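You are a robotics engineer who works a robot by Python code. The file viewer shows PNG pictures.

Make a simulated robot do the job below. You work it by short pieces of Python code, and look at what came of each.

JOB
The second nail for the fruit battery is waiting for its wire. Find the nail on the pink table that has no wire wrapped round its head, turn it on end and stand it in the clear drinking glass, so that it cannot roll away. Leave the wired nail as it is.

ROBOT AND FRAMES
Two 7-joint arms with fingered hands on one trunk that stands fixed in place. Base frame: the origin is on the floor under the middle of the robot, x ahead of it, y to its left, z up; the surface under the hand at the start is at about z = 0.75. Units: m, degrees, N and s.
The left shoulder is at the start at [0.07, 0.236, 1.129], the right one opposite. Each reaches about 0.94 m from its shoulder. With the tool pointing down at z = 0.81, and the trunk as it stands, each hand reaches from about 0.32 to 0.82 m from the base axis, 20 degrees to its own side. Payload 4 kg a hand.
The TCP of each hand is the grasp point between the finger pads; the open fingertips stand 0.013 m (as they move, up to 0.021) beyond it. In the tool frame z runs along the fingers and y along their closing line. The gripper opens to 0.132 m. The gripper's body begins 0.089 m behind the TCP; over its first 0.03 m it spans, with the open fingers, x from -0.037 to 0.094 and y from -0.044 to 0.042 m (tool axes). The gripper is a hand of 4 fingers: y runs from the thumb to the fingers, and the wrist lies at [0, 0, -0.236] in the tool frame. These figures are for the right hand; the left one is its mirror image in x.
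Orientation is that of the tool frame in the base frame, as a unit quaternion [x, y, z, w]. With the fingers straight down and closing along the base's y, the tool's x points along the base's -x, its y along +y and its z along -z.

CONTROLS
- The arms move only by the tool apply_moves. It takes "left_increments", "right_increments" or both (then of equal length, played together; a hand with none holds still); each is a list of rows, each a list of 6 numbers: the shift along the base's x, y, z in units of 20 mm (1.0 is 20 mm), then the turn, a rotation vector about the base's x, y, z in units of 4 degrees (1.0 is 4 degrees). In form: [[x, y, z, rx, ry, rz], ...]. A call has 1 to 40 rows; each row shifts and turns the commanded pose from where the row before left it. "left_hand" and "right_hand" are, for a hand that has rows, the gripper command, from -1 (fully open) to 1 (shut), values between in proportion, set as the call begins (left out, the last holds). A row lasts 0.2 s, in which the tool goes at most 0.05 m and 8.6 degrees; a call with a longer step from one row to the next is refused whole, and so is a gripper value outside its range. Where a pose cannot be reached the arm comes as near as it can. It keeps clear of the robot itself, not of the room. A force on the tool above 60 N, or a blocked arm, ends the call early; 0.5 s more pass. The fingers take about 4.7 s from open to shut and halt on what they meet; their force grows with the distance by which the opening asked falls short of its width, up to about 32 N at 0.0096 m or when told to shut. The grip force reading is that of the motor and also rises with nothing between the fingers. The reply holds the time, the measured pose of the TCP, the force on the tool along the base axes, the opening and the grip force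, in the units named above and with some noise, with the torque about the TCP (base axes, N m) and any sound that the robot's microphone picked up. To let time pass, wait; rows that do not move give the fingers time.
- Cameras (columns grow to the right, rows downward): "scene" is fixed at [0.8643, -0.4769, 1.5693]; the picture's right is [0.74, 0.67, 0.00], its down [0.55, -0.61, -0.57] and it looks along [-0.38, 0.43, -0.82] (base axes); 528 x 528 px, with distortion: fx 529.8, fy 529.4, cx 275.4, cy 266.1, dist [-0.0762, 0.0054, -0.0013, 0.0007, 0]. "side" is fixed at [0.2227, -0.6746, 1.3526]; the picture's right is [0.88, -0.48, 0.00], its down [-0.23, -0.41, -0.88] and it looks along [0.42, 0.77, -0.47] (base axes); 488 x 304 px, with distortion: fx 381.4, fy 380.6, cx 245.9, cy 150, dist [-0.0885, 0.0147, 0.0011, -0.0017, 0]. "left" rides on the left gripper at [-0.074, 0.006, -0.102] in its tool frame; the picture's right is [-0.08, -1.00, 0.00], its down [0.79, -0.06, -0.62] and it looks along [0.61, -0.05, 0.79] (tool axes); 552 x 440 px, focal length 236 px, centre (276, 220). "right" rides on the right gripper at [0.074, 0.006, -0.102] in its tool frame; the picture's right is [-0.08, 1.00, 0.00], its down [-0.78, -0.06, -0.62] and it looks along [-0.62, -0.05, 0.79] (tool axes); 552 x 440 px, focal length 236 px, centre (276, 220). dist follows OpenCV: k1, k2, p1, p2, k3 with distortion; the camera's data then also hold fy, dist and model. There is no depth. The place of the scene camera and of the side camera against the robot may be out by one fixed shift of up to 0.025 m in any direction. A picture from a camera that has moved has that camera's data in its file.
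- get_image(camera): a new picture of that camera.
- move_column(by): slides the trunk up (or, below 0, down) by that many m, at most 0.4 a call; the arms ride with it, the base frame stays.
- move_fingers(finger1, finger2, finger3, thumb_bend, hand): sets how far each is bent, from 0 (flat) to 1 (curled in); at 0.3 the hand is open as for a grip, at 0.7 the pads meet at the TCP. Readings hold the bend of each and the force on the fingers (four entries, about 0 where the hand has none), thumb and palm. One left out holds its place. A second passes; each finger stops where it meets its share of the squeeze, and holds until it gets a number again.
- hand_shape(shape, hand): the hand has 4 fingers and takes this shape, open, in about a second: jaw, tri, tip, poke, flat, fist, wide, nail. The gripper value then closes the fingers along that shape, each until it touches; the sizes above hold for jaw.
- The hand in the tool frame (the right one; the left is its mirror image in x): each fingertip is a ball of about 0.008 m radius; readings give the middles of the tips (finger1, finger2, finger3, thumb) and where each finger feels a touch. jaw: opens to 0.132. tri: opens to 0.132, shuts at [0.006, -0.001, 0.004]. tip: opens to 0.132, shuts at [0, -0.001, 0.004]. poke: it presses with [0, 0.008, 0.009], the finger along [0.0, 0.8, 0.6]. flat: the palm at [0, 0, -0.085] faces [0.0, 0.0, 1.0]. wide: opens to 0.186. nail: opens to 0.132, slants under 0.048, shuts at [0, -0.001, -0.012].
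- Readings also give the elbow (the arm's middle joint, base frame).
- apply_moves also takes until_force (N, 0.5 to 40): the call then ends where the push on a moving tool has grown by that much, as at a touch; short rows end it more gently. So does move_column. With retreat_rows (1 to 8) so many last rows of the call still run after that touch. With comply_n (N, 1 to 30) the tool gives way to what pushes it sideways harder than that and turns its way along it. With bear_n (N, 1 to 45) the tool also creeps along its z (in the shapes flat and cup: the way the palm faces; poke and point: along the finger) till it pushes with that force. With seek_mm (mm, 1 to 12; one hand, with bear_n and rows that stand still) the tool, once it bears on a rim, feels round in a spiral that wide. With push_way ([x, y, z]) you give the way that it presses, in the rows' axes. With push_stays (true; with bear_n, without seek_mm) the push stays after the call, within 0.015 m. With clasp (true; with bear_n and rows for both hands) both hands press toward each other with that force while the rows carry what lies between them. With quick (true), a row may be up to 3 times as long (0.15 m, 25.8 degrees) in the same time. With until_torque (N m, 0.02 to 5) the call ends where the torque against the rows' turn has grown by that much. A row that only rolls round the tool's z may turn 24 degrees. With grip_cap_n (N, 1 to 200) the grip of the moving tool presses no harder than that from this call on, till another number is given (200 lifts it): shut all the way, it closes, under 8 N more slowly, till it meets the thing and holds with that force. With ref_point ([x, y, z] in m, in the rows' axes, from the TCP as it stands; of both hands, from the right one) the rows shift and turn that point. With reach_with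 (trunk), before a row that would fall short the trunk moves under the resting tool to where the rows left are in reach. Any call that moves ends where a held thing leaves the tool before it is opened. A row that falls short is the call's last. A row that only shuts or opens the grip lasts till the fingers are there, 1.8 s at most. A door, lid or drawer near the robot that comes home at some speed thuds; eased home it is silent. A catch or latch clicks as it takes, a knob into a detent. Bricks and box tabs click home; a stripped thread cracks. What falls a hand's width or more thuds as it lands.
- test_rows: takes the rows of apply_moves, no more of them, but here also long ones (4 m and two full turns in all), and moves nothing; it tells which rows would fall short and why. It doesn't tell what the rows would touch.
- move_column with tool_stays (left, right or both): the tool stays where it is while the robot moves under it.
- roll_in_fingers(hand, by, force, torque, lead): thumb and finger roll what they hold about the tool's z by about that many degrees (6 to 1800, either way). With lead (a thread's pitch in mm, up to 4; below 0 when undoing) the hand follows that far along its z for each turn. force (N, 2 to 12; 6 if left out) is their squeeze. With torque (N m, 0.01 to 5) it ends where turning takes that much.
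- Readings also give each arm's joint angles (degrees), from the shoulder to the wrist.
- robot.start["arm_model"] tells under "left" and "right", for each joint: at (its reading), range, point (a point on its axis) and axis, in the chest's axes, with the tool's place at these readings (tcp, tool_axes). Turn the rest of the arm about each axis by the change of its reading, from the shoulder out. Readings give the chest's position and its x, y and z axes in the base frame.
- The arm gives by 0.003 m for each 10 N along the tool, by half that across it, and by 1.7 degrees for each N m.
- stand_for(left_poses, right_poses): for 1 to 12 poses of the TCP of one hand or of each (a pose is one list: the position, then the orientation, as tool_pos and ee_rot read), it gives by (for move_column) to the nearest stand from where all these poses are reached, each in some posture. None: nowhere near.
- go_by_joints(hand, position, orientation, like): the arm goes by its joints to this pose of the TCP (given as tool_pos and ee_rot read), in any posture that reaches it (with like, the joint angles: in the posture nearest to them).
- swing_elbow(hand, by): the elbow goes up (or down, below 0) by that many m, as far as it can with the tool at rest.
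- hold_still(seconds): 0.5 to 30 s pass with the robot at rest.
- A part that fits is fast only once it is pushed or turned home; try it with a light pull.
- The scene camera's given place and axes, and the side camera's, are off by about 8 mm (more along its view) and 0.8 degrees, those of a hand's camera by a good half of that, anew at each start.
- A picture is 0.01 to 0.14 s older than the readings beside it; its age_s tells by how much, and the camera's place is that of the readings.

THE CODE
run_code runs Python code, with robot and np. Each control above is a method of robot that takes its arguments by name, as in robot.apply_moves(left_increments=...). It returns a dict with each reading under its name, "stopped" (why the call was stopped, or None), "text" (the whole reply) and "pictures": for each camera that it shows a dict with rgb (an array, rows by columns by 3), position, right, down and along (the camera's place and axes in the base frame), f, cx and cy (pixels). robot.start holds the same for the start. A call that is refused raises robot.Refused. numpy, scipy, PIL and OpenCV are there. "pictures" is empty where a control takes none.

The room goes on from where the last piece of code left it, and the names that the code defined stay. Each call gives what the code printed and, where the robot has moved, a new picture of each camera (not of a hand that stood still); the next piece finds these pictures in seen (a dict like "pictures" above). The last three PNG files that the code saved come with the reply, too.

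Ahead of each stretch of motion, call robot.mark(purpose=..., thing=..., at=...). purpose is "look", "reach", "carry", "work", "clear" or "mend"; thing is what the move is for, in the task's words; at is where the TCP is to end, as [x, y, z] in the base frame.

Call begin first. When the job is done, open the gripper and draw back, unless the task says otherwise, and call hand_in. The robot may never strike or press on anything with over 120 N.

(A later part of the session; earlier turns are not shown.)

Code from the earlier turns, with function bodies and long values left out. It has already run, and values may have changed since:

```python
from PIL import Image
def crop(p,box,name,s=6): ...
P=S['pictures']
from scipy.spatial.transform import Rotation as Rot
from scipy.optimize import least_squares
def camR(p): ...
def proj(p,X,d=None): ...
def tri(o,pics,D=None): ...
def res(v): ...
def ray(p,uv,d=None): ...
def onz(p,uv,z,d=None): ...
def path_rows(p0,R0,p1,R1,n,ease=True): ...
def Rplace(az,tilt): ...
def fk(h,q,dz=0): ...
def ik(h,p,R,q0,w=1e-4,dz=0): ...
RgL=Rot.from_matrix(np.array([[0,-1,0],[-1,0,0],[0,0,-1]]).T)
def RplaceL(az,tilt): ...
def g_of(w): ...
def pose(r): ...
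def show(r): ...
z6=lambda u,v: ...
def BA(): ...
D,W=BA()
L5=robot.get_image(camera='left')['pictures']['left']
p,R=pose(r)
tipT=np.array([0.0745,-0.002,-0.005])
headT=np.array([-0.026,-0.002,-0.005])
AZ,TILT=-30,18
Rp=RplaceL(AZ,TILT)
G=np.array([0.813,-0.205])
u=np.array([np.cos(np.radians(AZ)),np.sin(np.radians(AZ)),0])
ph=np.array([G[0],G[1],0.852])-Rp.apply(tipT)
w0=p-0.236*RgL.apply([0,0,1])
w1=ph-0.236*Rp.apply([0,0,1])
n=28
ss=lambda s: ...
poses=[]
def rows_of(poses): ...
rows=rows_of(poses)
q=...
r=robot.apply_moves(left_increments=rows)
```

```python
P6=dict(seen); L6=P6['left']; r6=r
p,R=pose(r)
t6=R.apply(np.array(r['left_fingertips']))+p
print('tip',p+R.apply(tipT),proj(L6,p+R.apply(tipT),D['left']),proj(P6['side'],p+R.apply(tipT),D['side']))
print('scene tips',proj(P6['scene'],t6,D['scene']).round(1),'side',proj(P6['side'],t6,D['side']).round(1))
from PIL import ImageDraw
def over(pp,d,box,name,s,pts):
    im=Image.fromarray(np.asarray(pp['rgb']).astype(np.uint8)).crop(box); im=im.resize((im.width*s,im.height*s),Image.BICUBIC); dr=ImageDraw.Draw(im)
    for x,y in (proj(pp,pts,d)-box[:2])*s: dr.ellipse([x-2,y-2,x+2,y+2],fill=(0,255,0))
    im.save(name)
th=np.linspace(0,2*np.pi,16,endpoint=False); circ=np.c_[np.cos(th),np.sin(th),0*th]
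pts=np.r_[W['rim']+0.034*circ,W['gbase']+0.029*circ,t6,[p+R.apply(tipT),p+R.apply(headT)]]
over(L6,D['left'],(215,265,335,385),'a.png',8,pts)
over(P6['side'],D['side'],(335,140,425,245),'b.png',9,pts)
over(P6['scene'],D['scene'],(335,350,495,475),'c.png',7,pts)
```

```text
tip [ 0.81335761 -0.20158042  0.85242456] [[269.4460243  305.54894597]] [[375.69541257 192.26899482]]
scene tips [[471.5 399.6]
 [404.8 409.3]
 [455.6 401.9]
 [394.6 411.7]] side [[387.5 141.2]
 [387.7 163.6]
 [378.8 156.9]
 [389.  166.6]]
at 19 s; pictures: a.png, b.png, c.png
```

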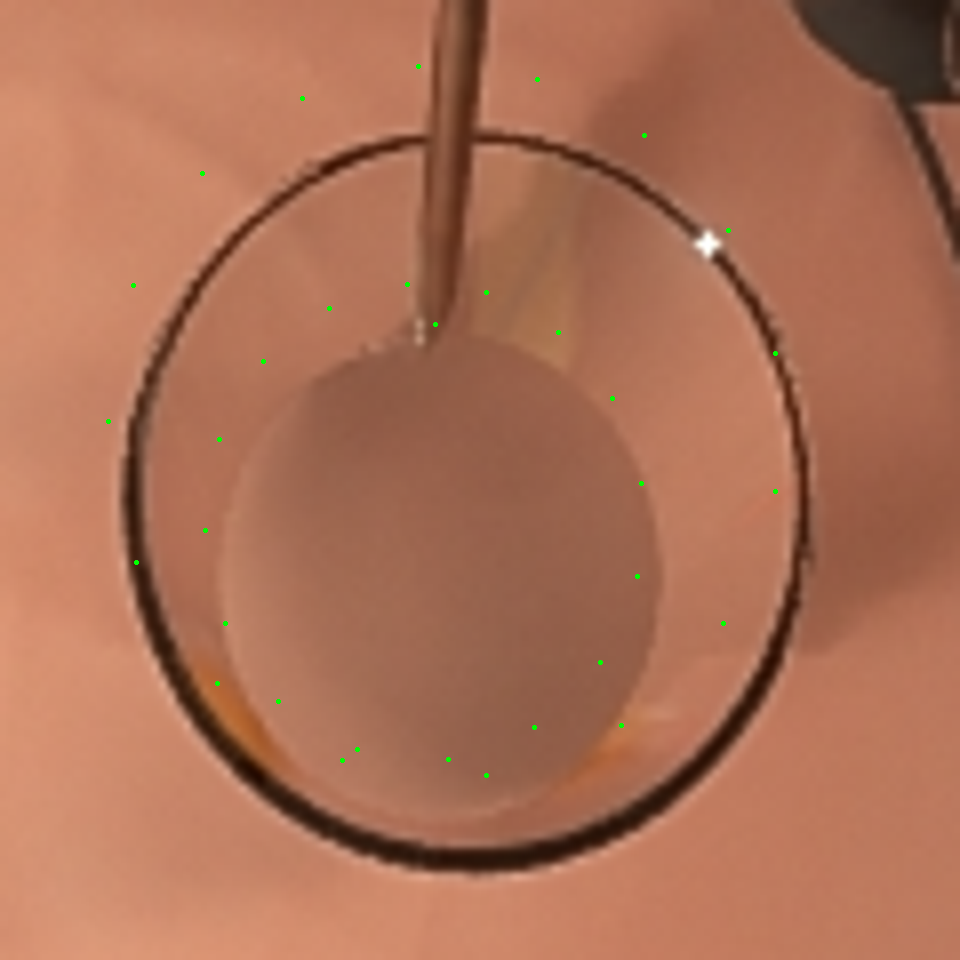

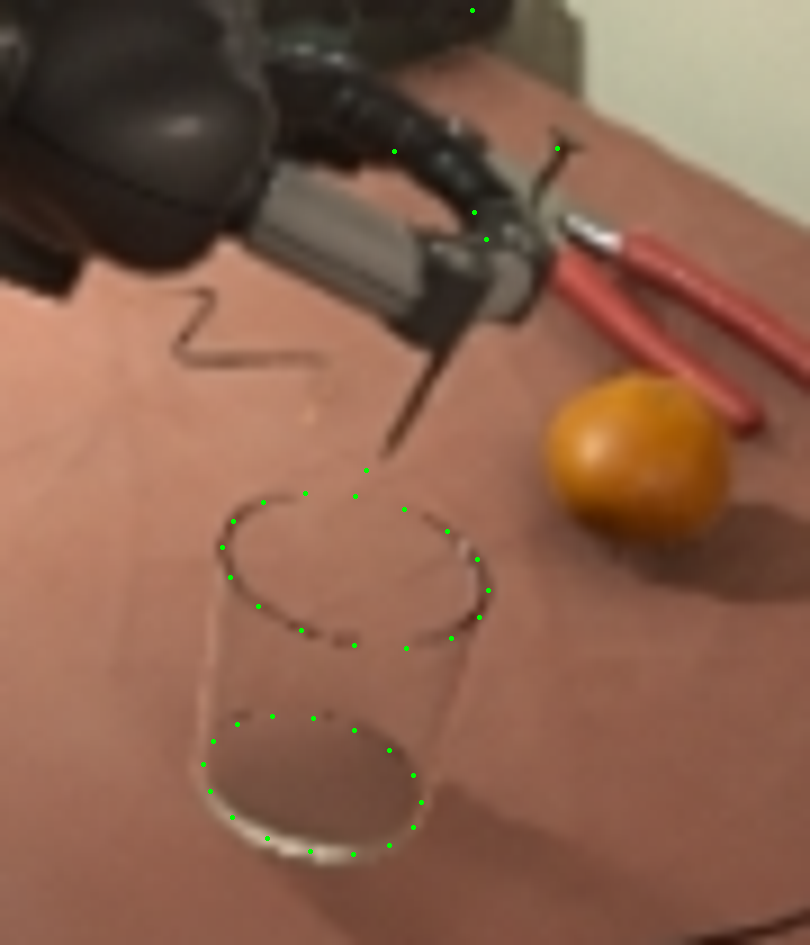

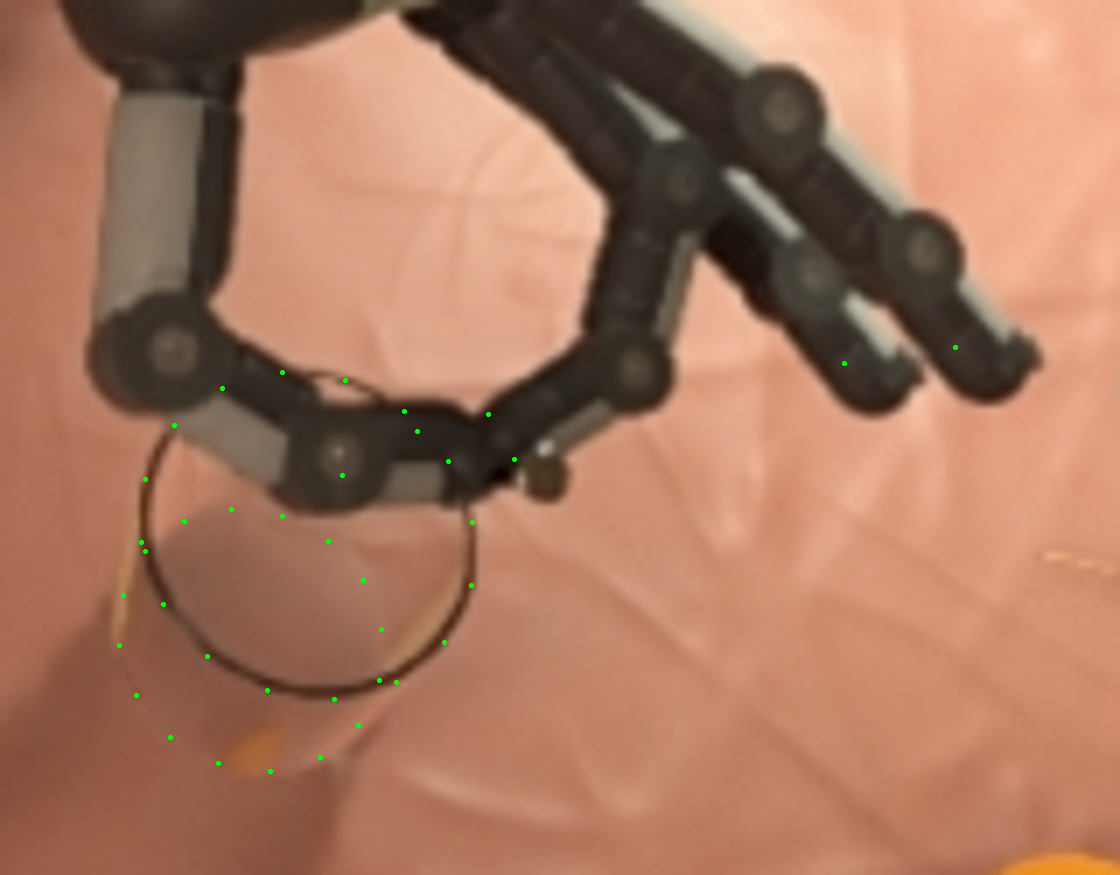

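```python
rimpx=np.array([(133,500),(480,136),(804,490),(475,860),(708,243),(330,170),(255,773),(700,760),(190,290)])/8+[215,265]
basepx=np.array([(222,575),(662,580),(445,335),(440,817)])/8+[215,265]
def fitc(px,z,pp=L6):
    Q=np.array([onz(pp,uv,z,D['left'])[:2] for uv in px])
    s=least_squares(lambda v:np.linalg.norm(Q-v[:2],axis=1)-v[2],[0.81,-0.2,0.03]); return s.x.round(4),np.abs(s.fun).max().round(4)
for z in (0.818,0.823,0.828): print(z,fitc(rimpx,z))
for z in (0.75,0.755): print(z,fitc(basepx,z))
hd=tri({'scene':(335+546/7,350+478/7),'side':(335+568/9,140+143/9)},P6,D); print('head',hd, hd[0]-(p+R.apply(headT)))
def f(o):
    return np.r_[proj(P6['scene'],p+R.apply(headT)+o,D['scene'])[0]-(335+546/7,350+478/7),proj(P6['side'],p+R.apply(headT)+o,D['side'])[0]-(335+568/9,140+143/9),proj(P6['side'],p+R.apply(tipT)+o,D['side'])[0]-(335+383/9,140+462/9),proj(P6['scene'],t6[0]+o,D['scene'])[0]-(335+988/7,350+362/7),proj(P6['scene'],t6[2]+o,D['scene'])[0]-(335+873/7,350+375/7)]
s=least_squares(f,[0,0,0]); print(s.x.round(4),s.fun.round(1),'rim in hand terms',(W['rim']-s.x).round(4),(W['gbase']-s.x).round(4))
```

```text
0.818 (array([ 0.8063, -0.204 ,  0.0341]), np.float64(0.0003))
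0.823 (array([ 0.8057, -0.2033,  0.0333]), np.float64(0.0003))
0.828 (array([ 0.805 , -0.2026,  0.0325]), np.float64(0.0003))
0.75 (array([ 0.8062, -0.2046,  0.0289]), np.float64(0.0001))
0.755 (array([ 0.8058, -0.2041,  0.0283]), np.float64(0.0001))
head (array([ 0.84659039, -0.21596921,  0.94691494]), array([ 0.0274181 , -0.09867916,  0.14641191,  0.11382921])) [ 0.00594092  0.00135898 -0.00094239]
[ 0.0058  0.0012 -0.    ] [-0.  -0.3  0.2 -0.2 -0.4  0.  -0.1  0.1  0.1  0.4] rim in hand terms [ 0.8072 -0.2057  0.8234] [ 0.8071 -0.2066  0.7524]
at 19 s; pictures: none, as the robot has not moved
```

```python
Gc=np.array([0.8062,-0.2042,0.822])
tgt=Gc+0.001*u-R.apply(tipT); tgt[2]=0.8345
robot.mark(purpose='carry',thing='nail with no wire',at=[float(x) for x in tgt])
n=16; ps=[]
for t in np.linspace(0,1,n+1):
    a=p+(tgt-p)*np.array([ss(t/0.5),ss(t/0.5),0.5*t+0.5*ss(t)]); ps.append((a,R))
r=robot.apply_moves(left_increments=rows_of(ps),until_force=2.5); show(r); print(tgt)
```

```text
time_s: 23.7
left_tool_pos: [0.8306, -0.2154, 0.8336]
left_ee_rot: [0.21, 0.782, -0.151, 0.567]
left_wrist_force: [0.6, 0.2, 0.6]
left_torque: [0.0, 0.01, 0.01]
left_width: 0.0
left_grasp_force: 4.5
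left_shape: nail
left_bend: [0.23, 0.76, 0.22, 0.89]
left_finger forces: [0.1, 4.1, 0.0, 0.0, 3.9, 0.0]
left_fingertips: [[-0.0226, 0.0817, 0.0025], [-0.0002, 0.0051, -0.0117], [0.0228, 0.0826, 0.0018], [-0.0004, -0.0095, -0.0131]]
left_touch: [-, [-0.0002, 0.0, -0.0062], -, [0.0003, -0.0028, -0.0059]]
left_joint angles: [81.6, -15.8, -129.1, 35.1, -0.1, -18.3, -146.4]
left_elbow: [0.3927, 0.1178, 1.0616]
left joints allow a turn about the tool's z of: [40.0, -180.0]
trunk travel left (down, up): [-0.609, 0.331]
chest position: [0.0041, -0.0014, 1.1301]
chest axes: [[1.0, 0.0, -0.0038], [0.0, 1.0, 0.0016], [0.0038, -0.0016, 1.0]]
[ 0.83240841 -0.21701958  0.8345    ]
at 24 s; pictures: scene, left, side
```

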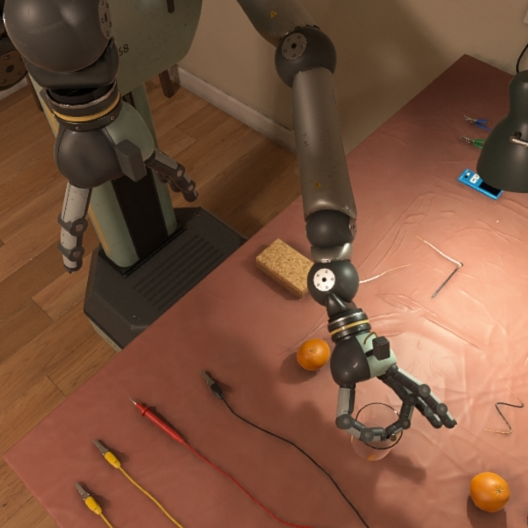

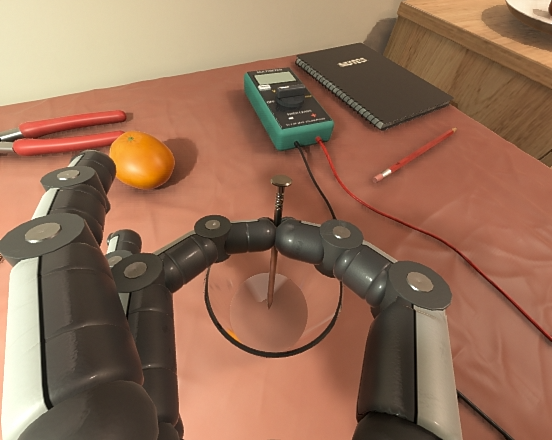

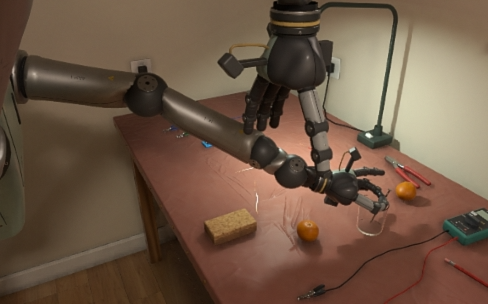

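```python
P7=dict(seen)
crop(P7['side'],(335,175,415,245),'a.png',12)
crop(P7['left'],(190,205,360,370),'b.png',6)
```

```text
at 24 s; pictures: a.png, b.png
```

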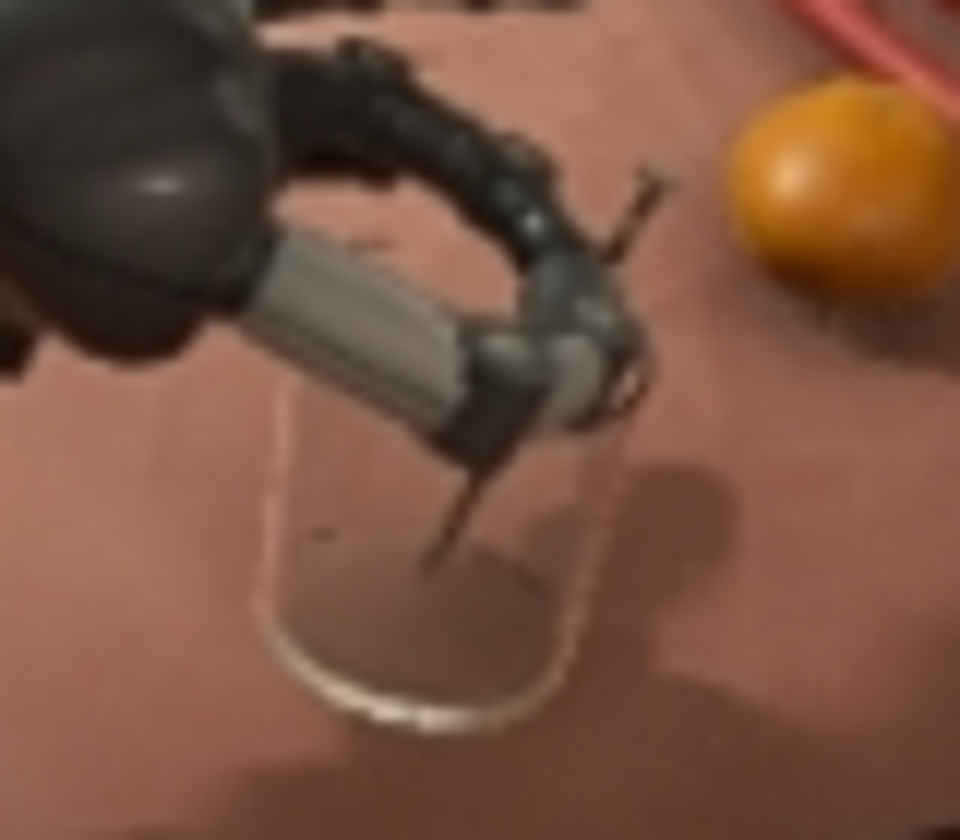

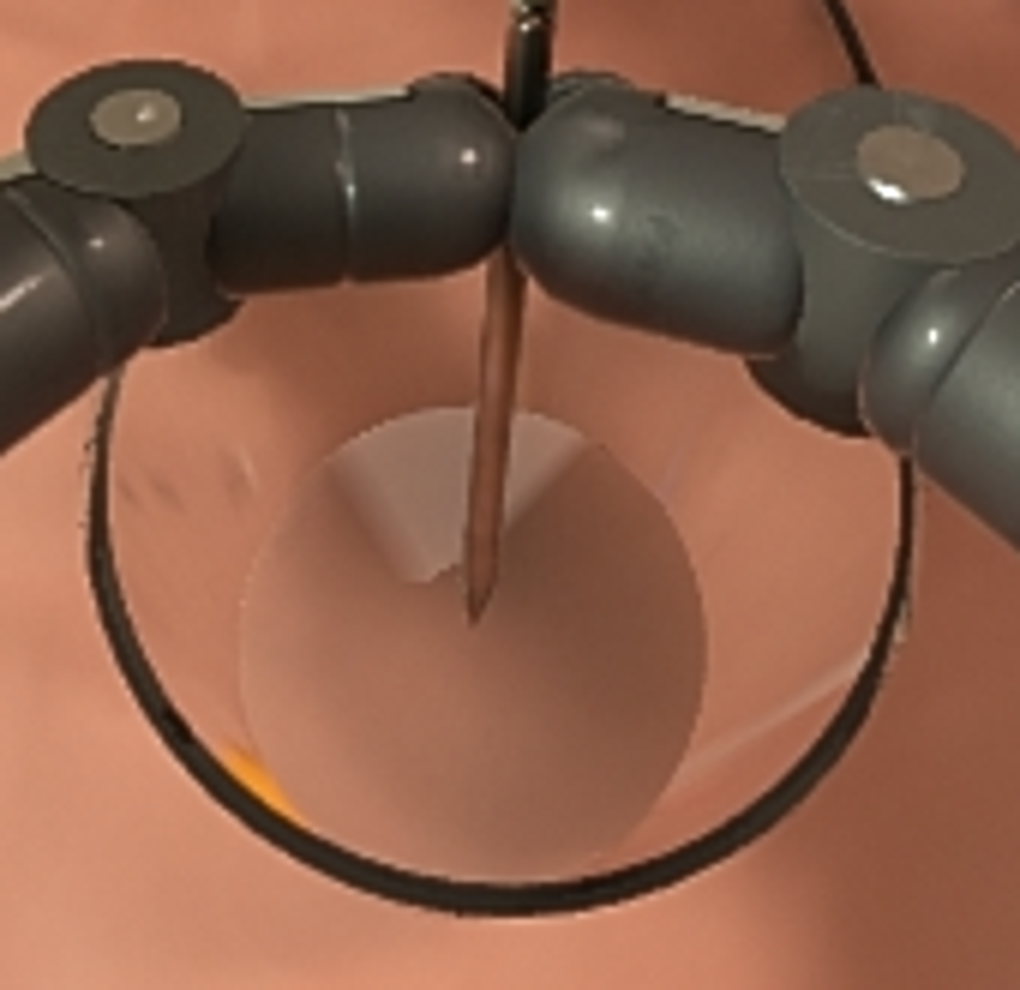

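```python
p,R=pose(r)
robot.mark(purpose='clear',thing='nail with no wire',at=[float(x) for x in p])
r=robot.apply_moves(left_increments=[[0]*6]*2,left_hand=g_of(0.028)); show(r)
crop(robot.get_image(camera='side')['pictures']['side'],(335,175,415,245),'a.png',12)
crop(robot.get_image(camera='left')['pictures']['left'],(190,185,360,370),'b.png',5)
```

```text
time_s: 25.8
left_tool_pos: [0.8306, -0.2155, 0.8336]
left_ee_rot: [0.209, 0.782, -0.151, 0.567]
left_wrist_force: [0.2, -0.1, -0.6]
left_mean force: [0.19, 0.09, -0.11]
left_torque: [0.02, 0.01, -0.02]
left_width: 0.0281
left_grasp_force: 0.0
left_shape: nail
left_bend: [0.03, 0.67, 0.01, 0.5]
left_finger forces: [0.0, 0.0, 0.1, 0.0, 0.1, 0.0]
left_fingertips: [[-0.0228, 0.1006, -0.0096], [0.0001, 0.022, -0.0114], [0.0235, 0.1022, -0.0113], [0.0001, -0.0239, -0.0134]]
left_joint angles: [81.6, -15.8, -129.1, 35.1, -0.1, -18.3, -146.4]
left_elbow: [0.3927, 0.1178, 1.0616]
left joints allow a turn about the tool's z of: [40.0, -180.0]
trunk travel left (down, up): [-0.609, 0.331]
chest position: [0.0041, -0.0014, 1.1301]
chest axes: [[1.0, 0.0, -0.0038], [0.0, 1.0, 0.0016], [0.0038, -0.0016, 1.0]]
at 26 s; pictures: scene, left, side, a.png, b.png
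```

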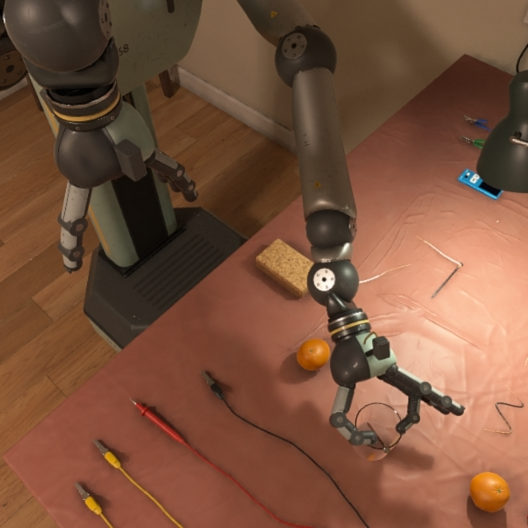

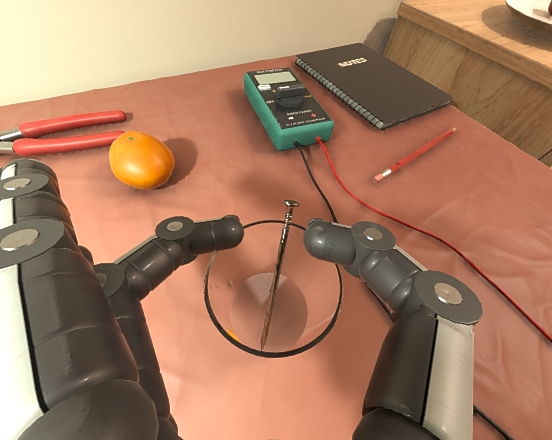

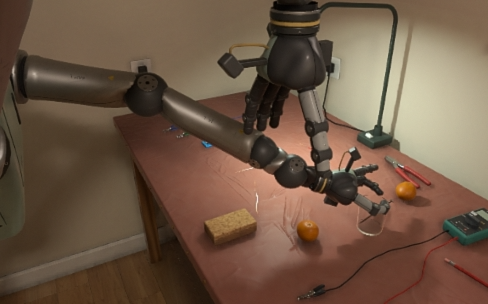

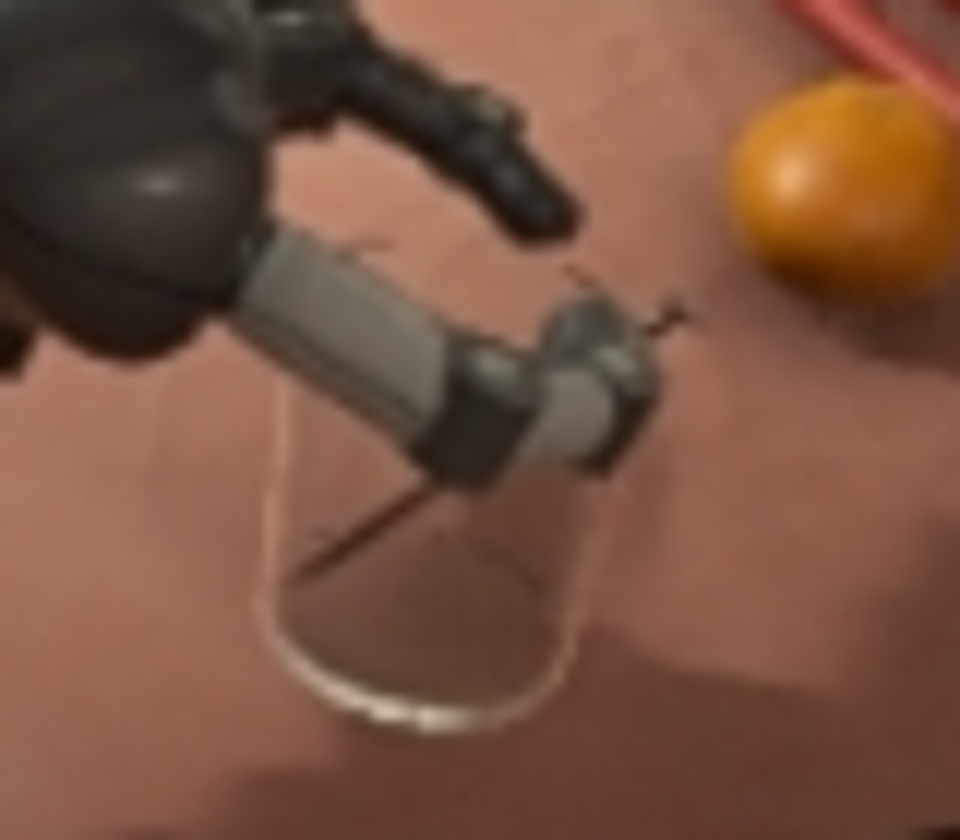

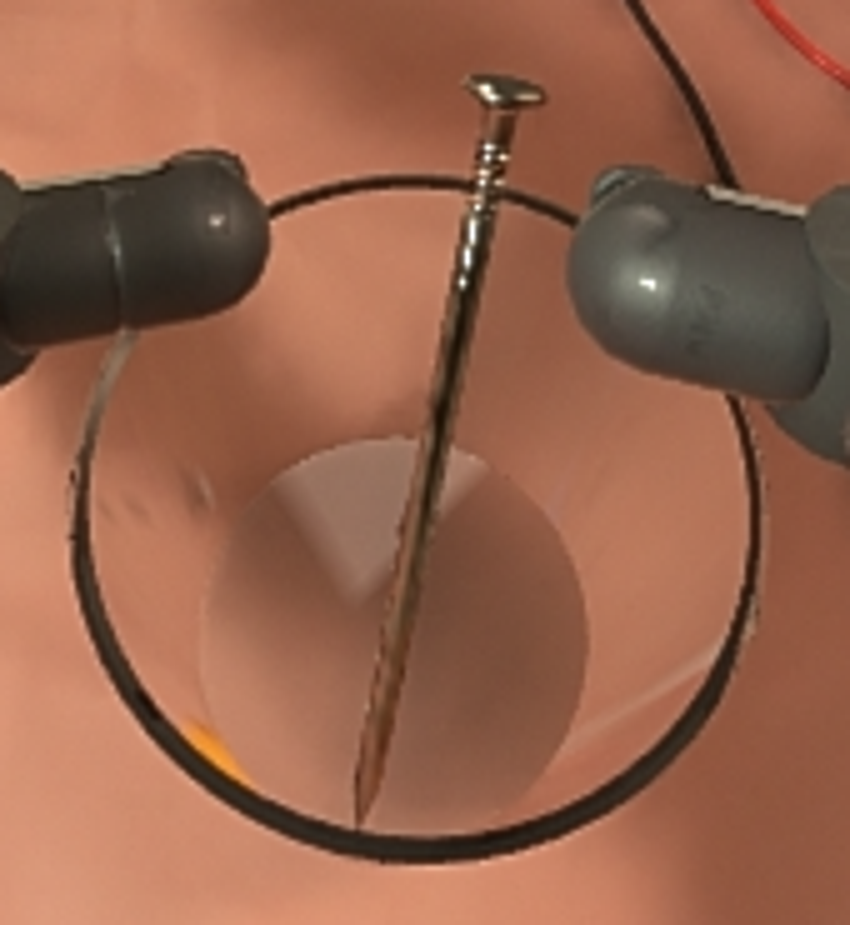

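```python
p,R=pose(r)
end=p-0.12*u+[0,0,0.11]
n=16; ps=[(p-0.12*u*ss((t-0.1)/0.9)+np.array([0,0,0.11])*ss(t/0.8),R) for t in np.linspace(0,1,n+1)]
rows=rows_of(ps); tt=robot.test_rows(left_increments=rows)['text']; print(tt)
if 'every row' in tt:
    robot.mark(purpose='clear',thing='clear drinking glass',at=[float(x) for x in end])
    r=robot.apply_moves(left_increments=rows,left_hand=-1); show(r)
F={c:robot.get_image(camera=c)['pictures'][c] for c in('scene','side','left')}
crop(F['side'],(335,175,415,245),'a.png',10)
Image.fromarray(np.hstack([np.asarray(P['scene']['rgb'])[200:528,200:528],np.asarray(F['scene']['rgb'])[200:528,200:528]]).astype(np.uint8)).resize((1312,656),Image.BICUBIC).save('b.png')
```

```text
every row is in reach
left fingertips at the last pose, as now bent (base frame): [[0.775, -0.07, 0.969], [0.73, -0.133, 0.948], [0.763, -0.06, 0.926], [0.705, -0.172, 0.948]]
time_s: 30.1
left_tool_pos: [0.7275, -0.1583, 0.9451]
left_ee_rot: [0.209, 0.782, -0.151, 0.567]
left_wrist_force: [-0.7, -0.4, 0.4]
left_torque: [0.02, -0.02, -0.01]
left_width: 0.132
left_grasp_force: 0.1
left_shape: nail
left_bend: [0.01, 0.3, 0.01, 0.3]
left_finger forces: [0.1, 0.1, 0.0, 0.0, 0.1, 0.0]
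left_fingertips: [[-0.0232, 0.1015, -0.0119], [-0.0006, 0.0734, 0.0051], [0.0235, 0.1022, -0.0113], [-0.0002, -0.0755, 0.0034]]
left_joint angles: [103.5, 6.3, -121.2, 88.6, -10.2, -40.9, -141.9]
left_elbow: [0.4124, 0.2458, 1.1939]
left joints allow a turn about the tool's z of: [60.0, -250.0]
trunk travel left (down, up): [-0.609, 0.331]
chest position: [0.0039, -0.0009, 1.1306]
chest axes: [[1.0, 0.0, -0.0037], [0.0, 1.0, 0.0011], [0.0037, -0.0011, 1.0]]
at 30 s; pictures: scene, left, side, a.png, b.png
```

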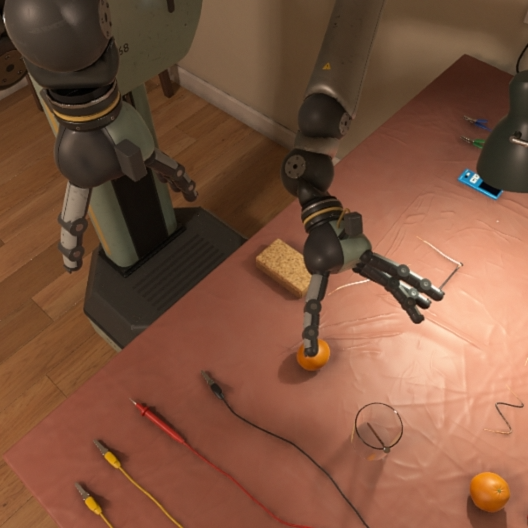

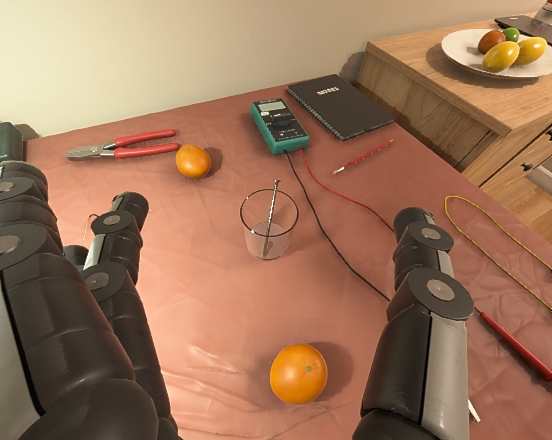

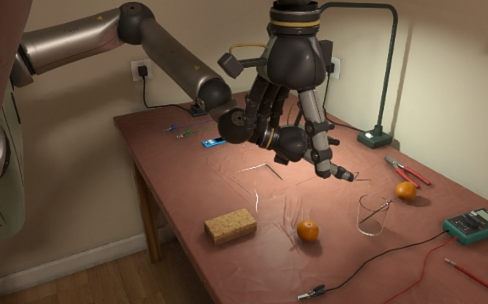

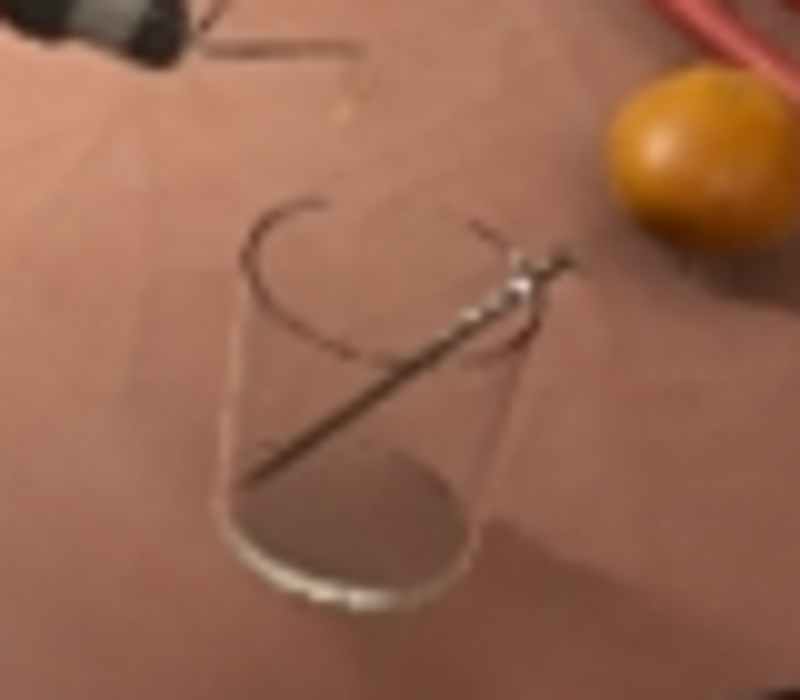

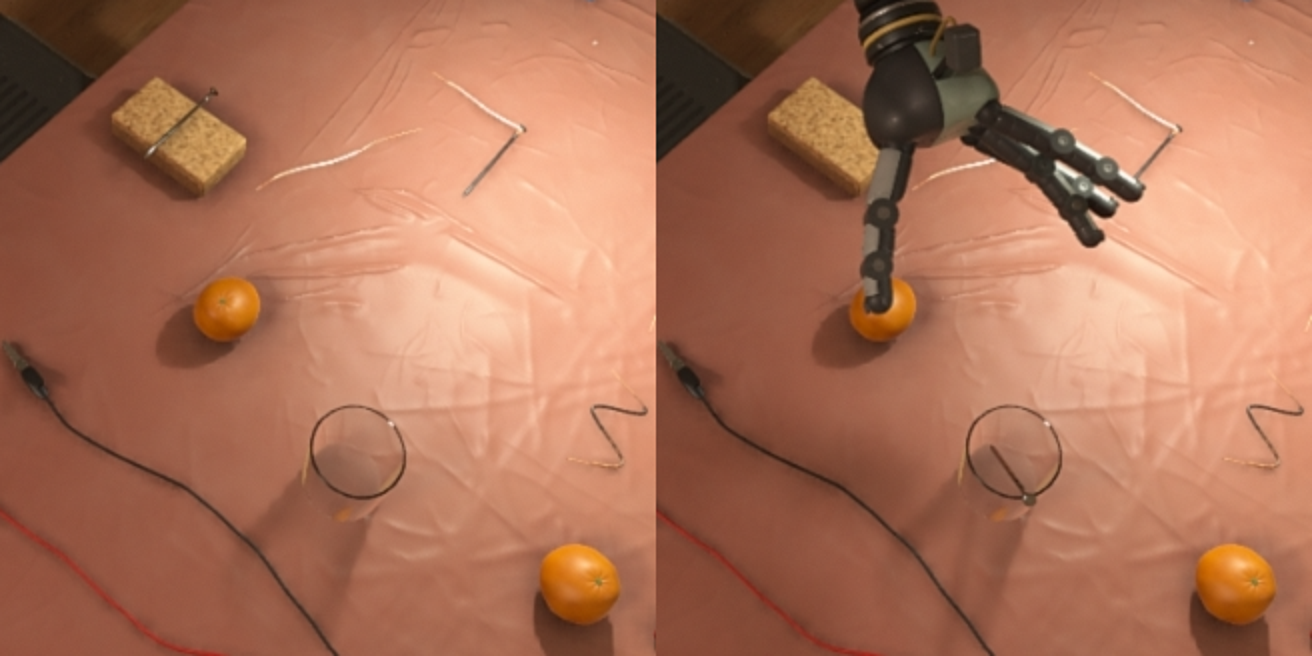

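Request:
hand_in()

```text
Handed in.
```

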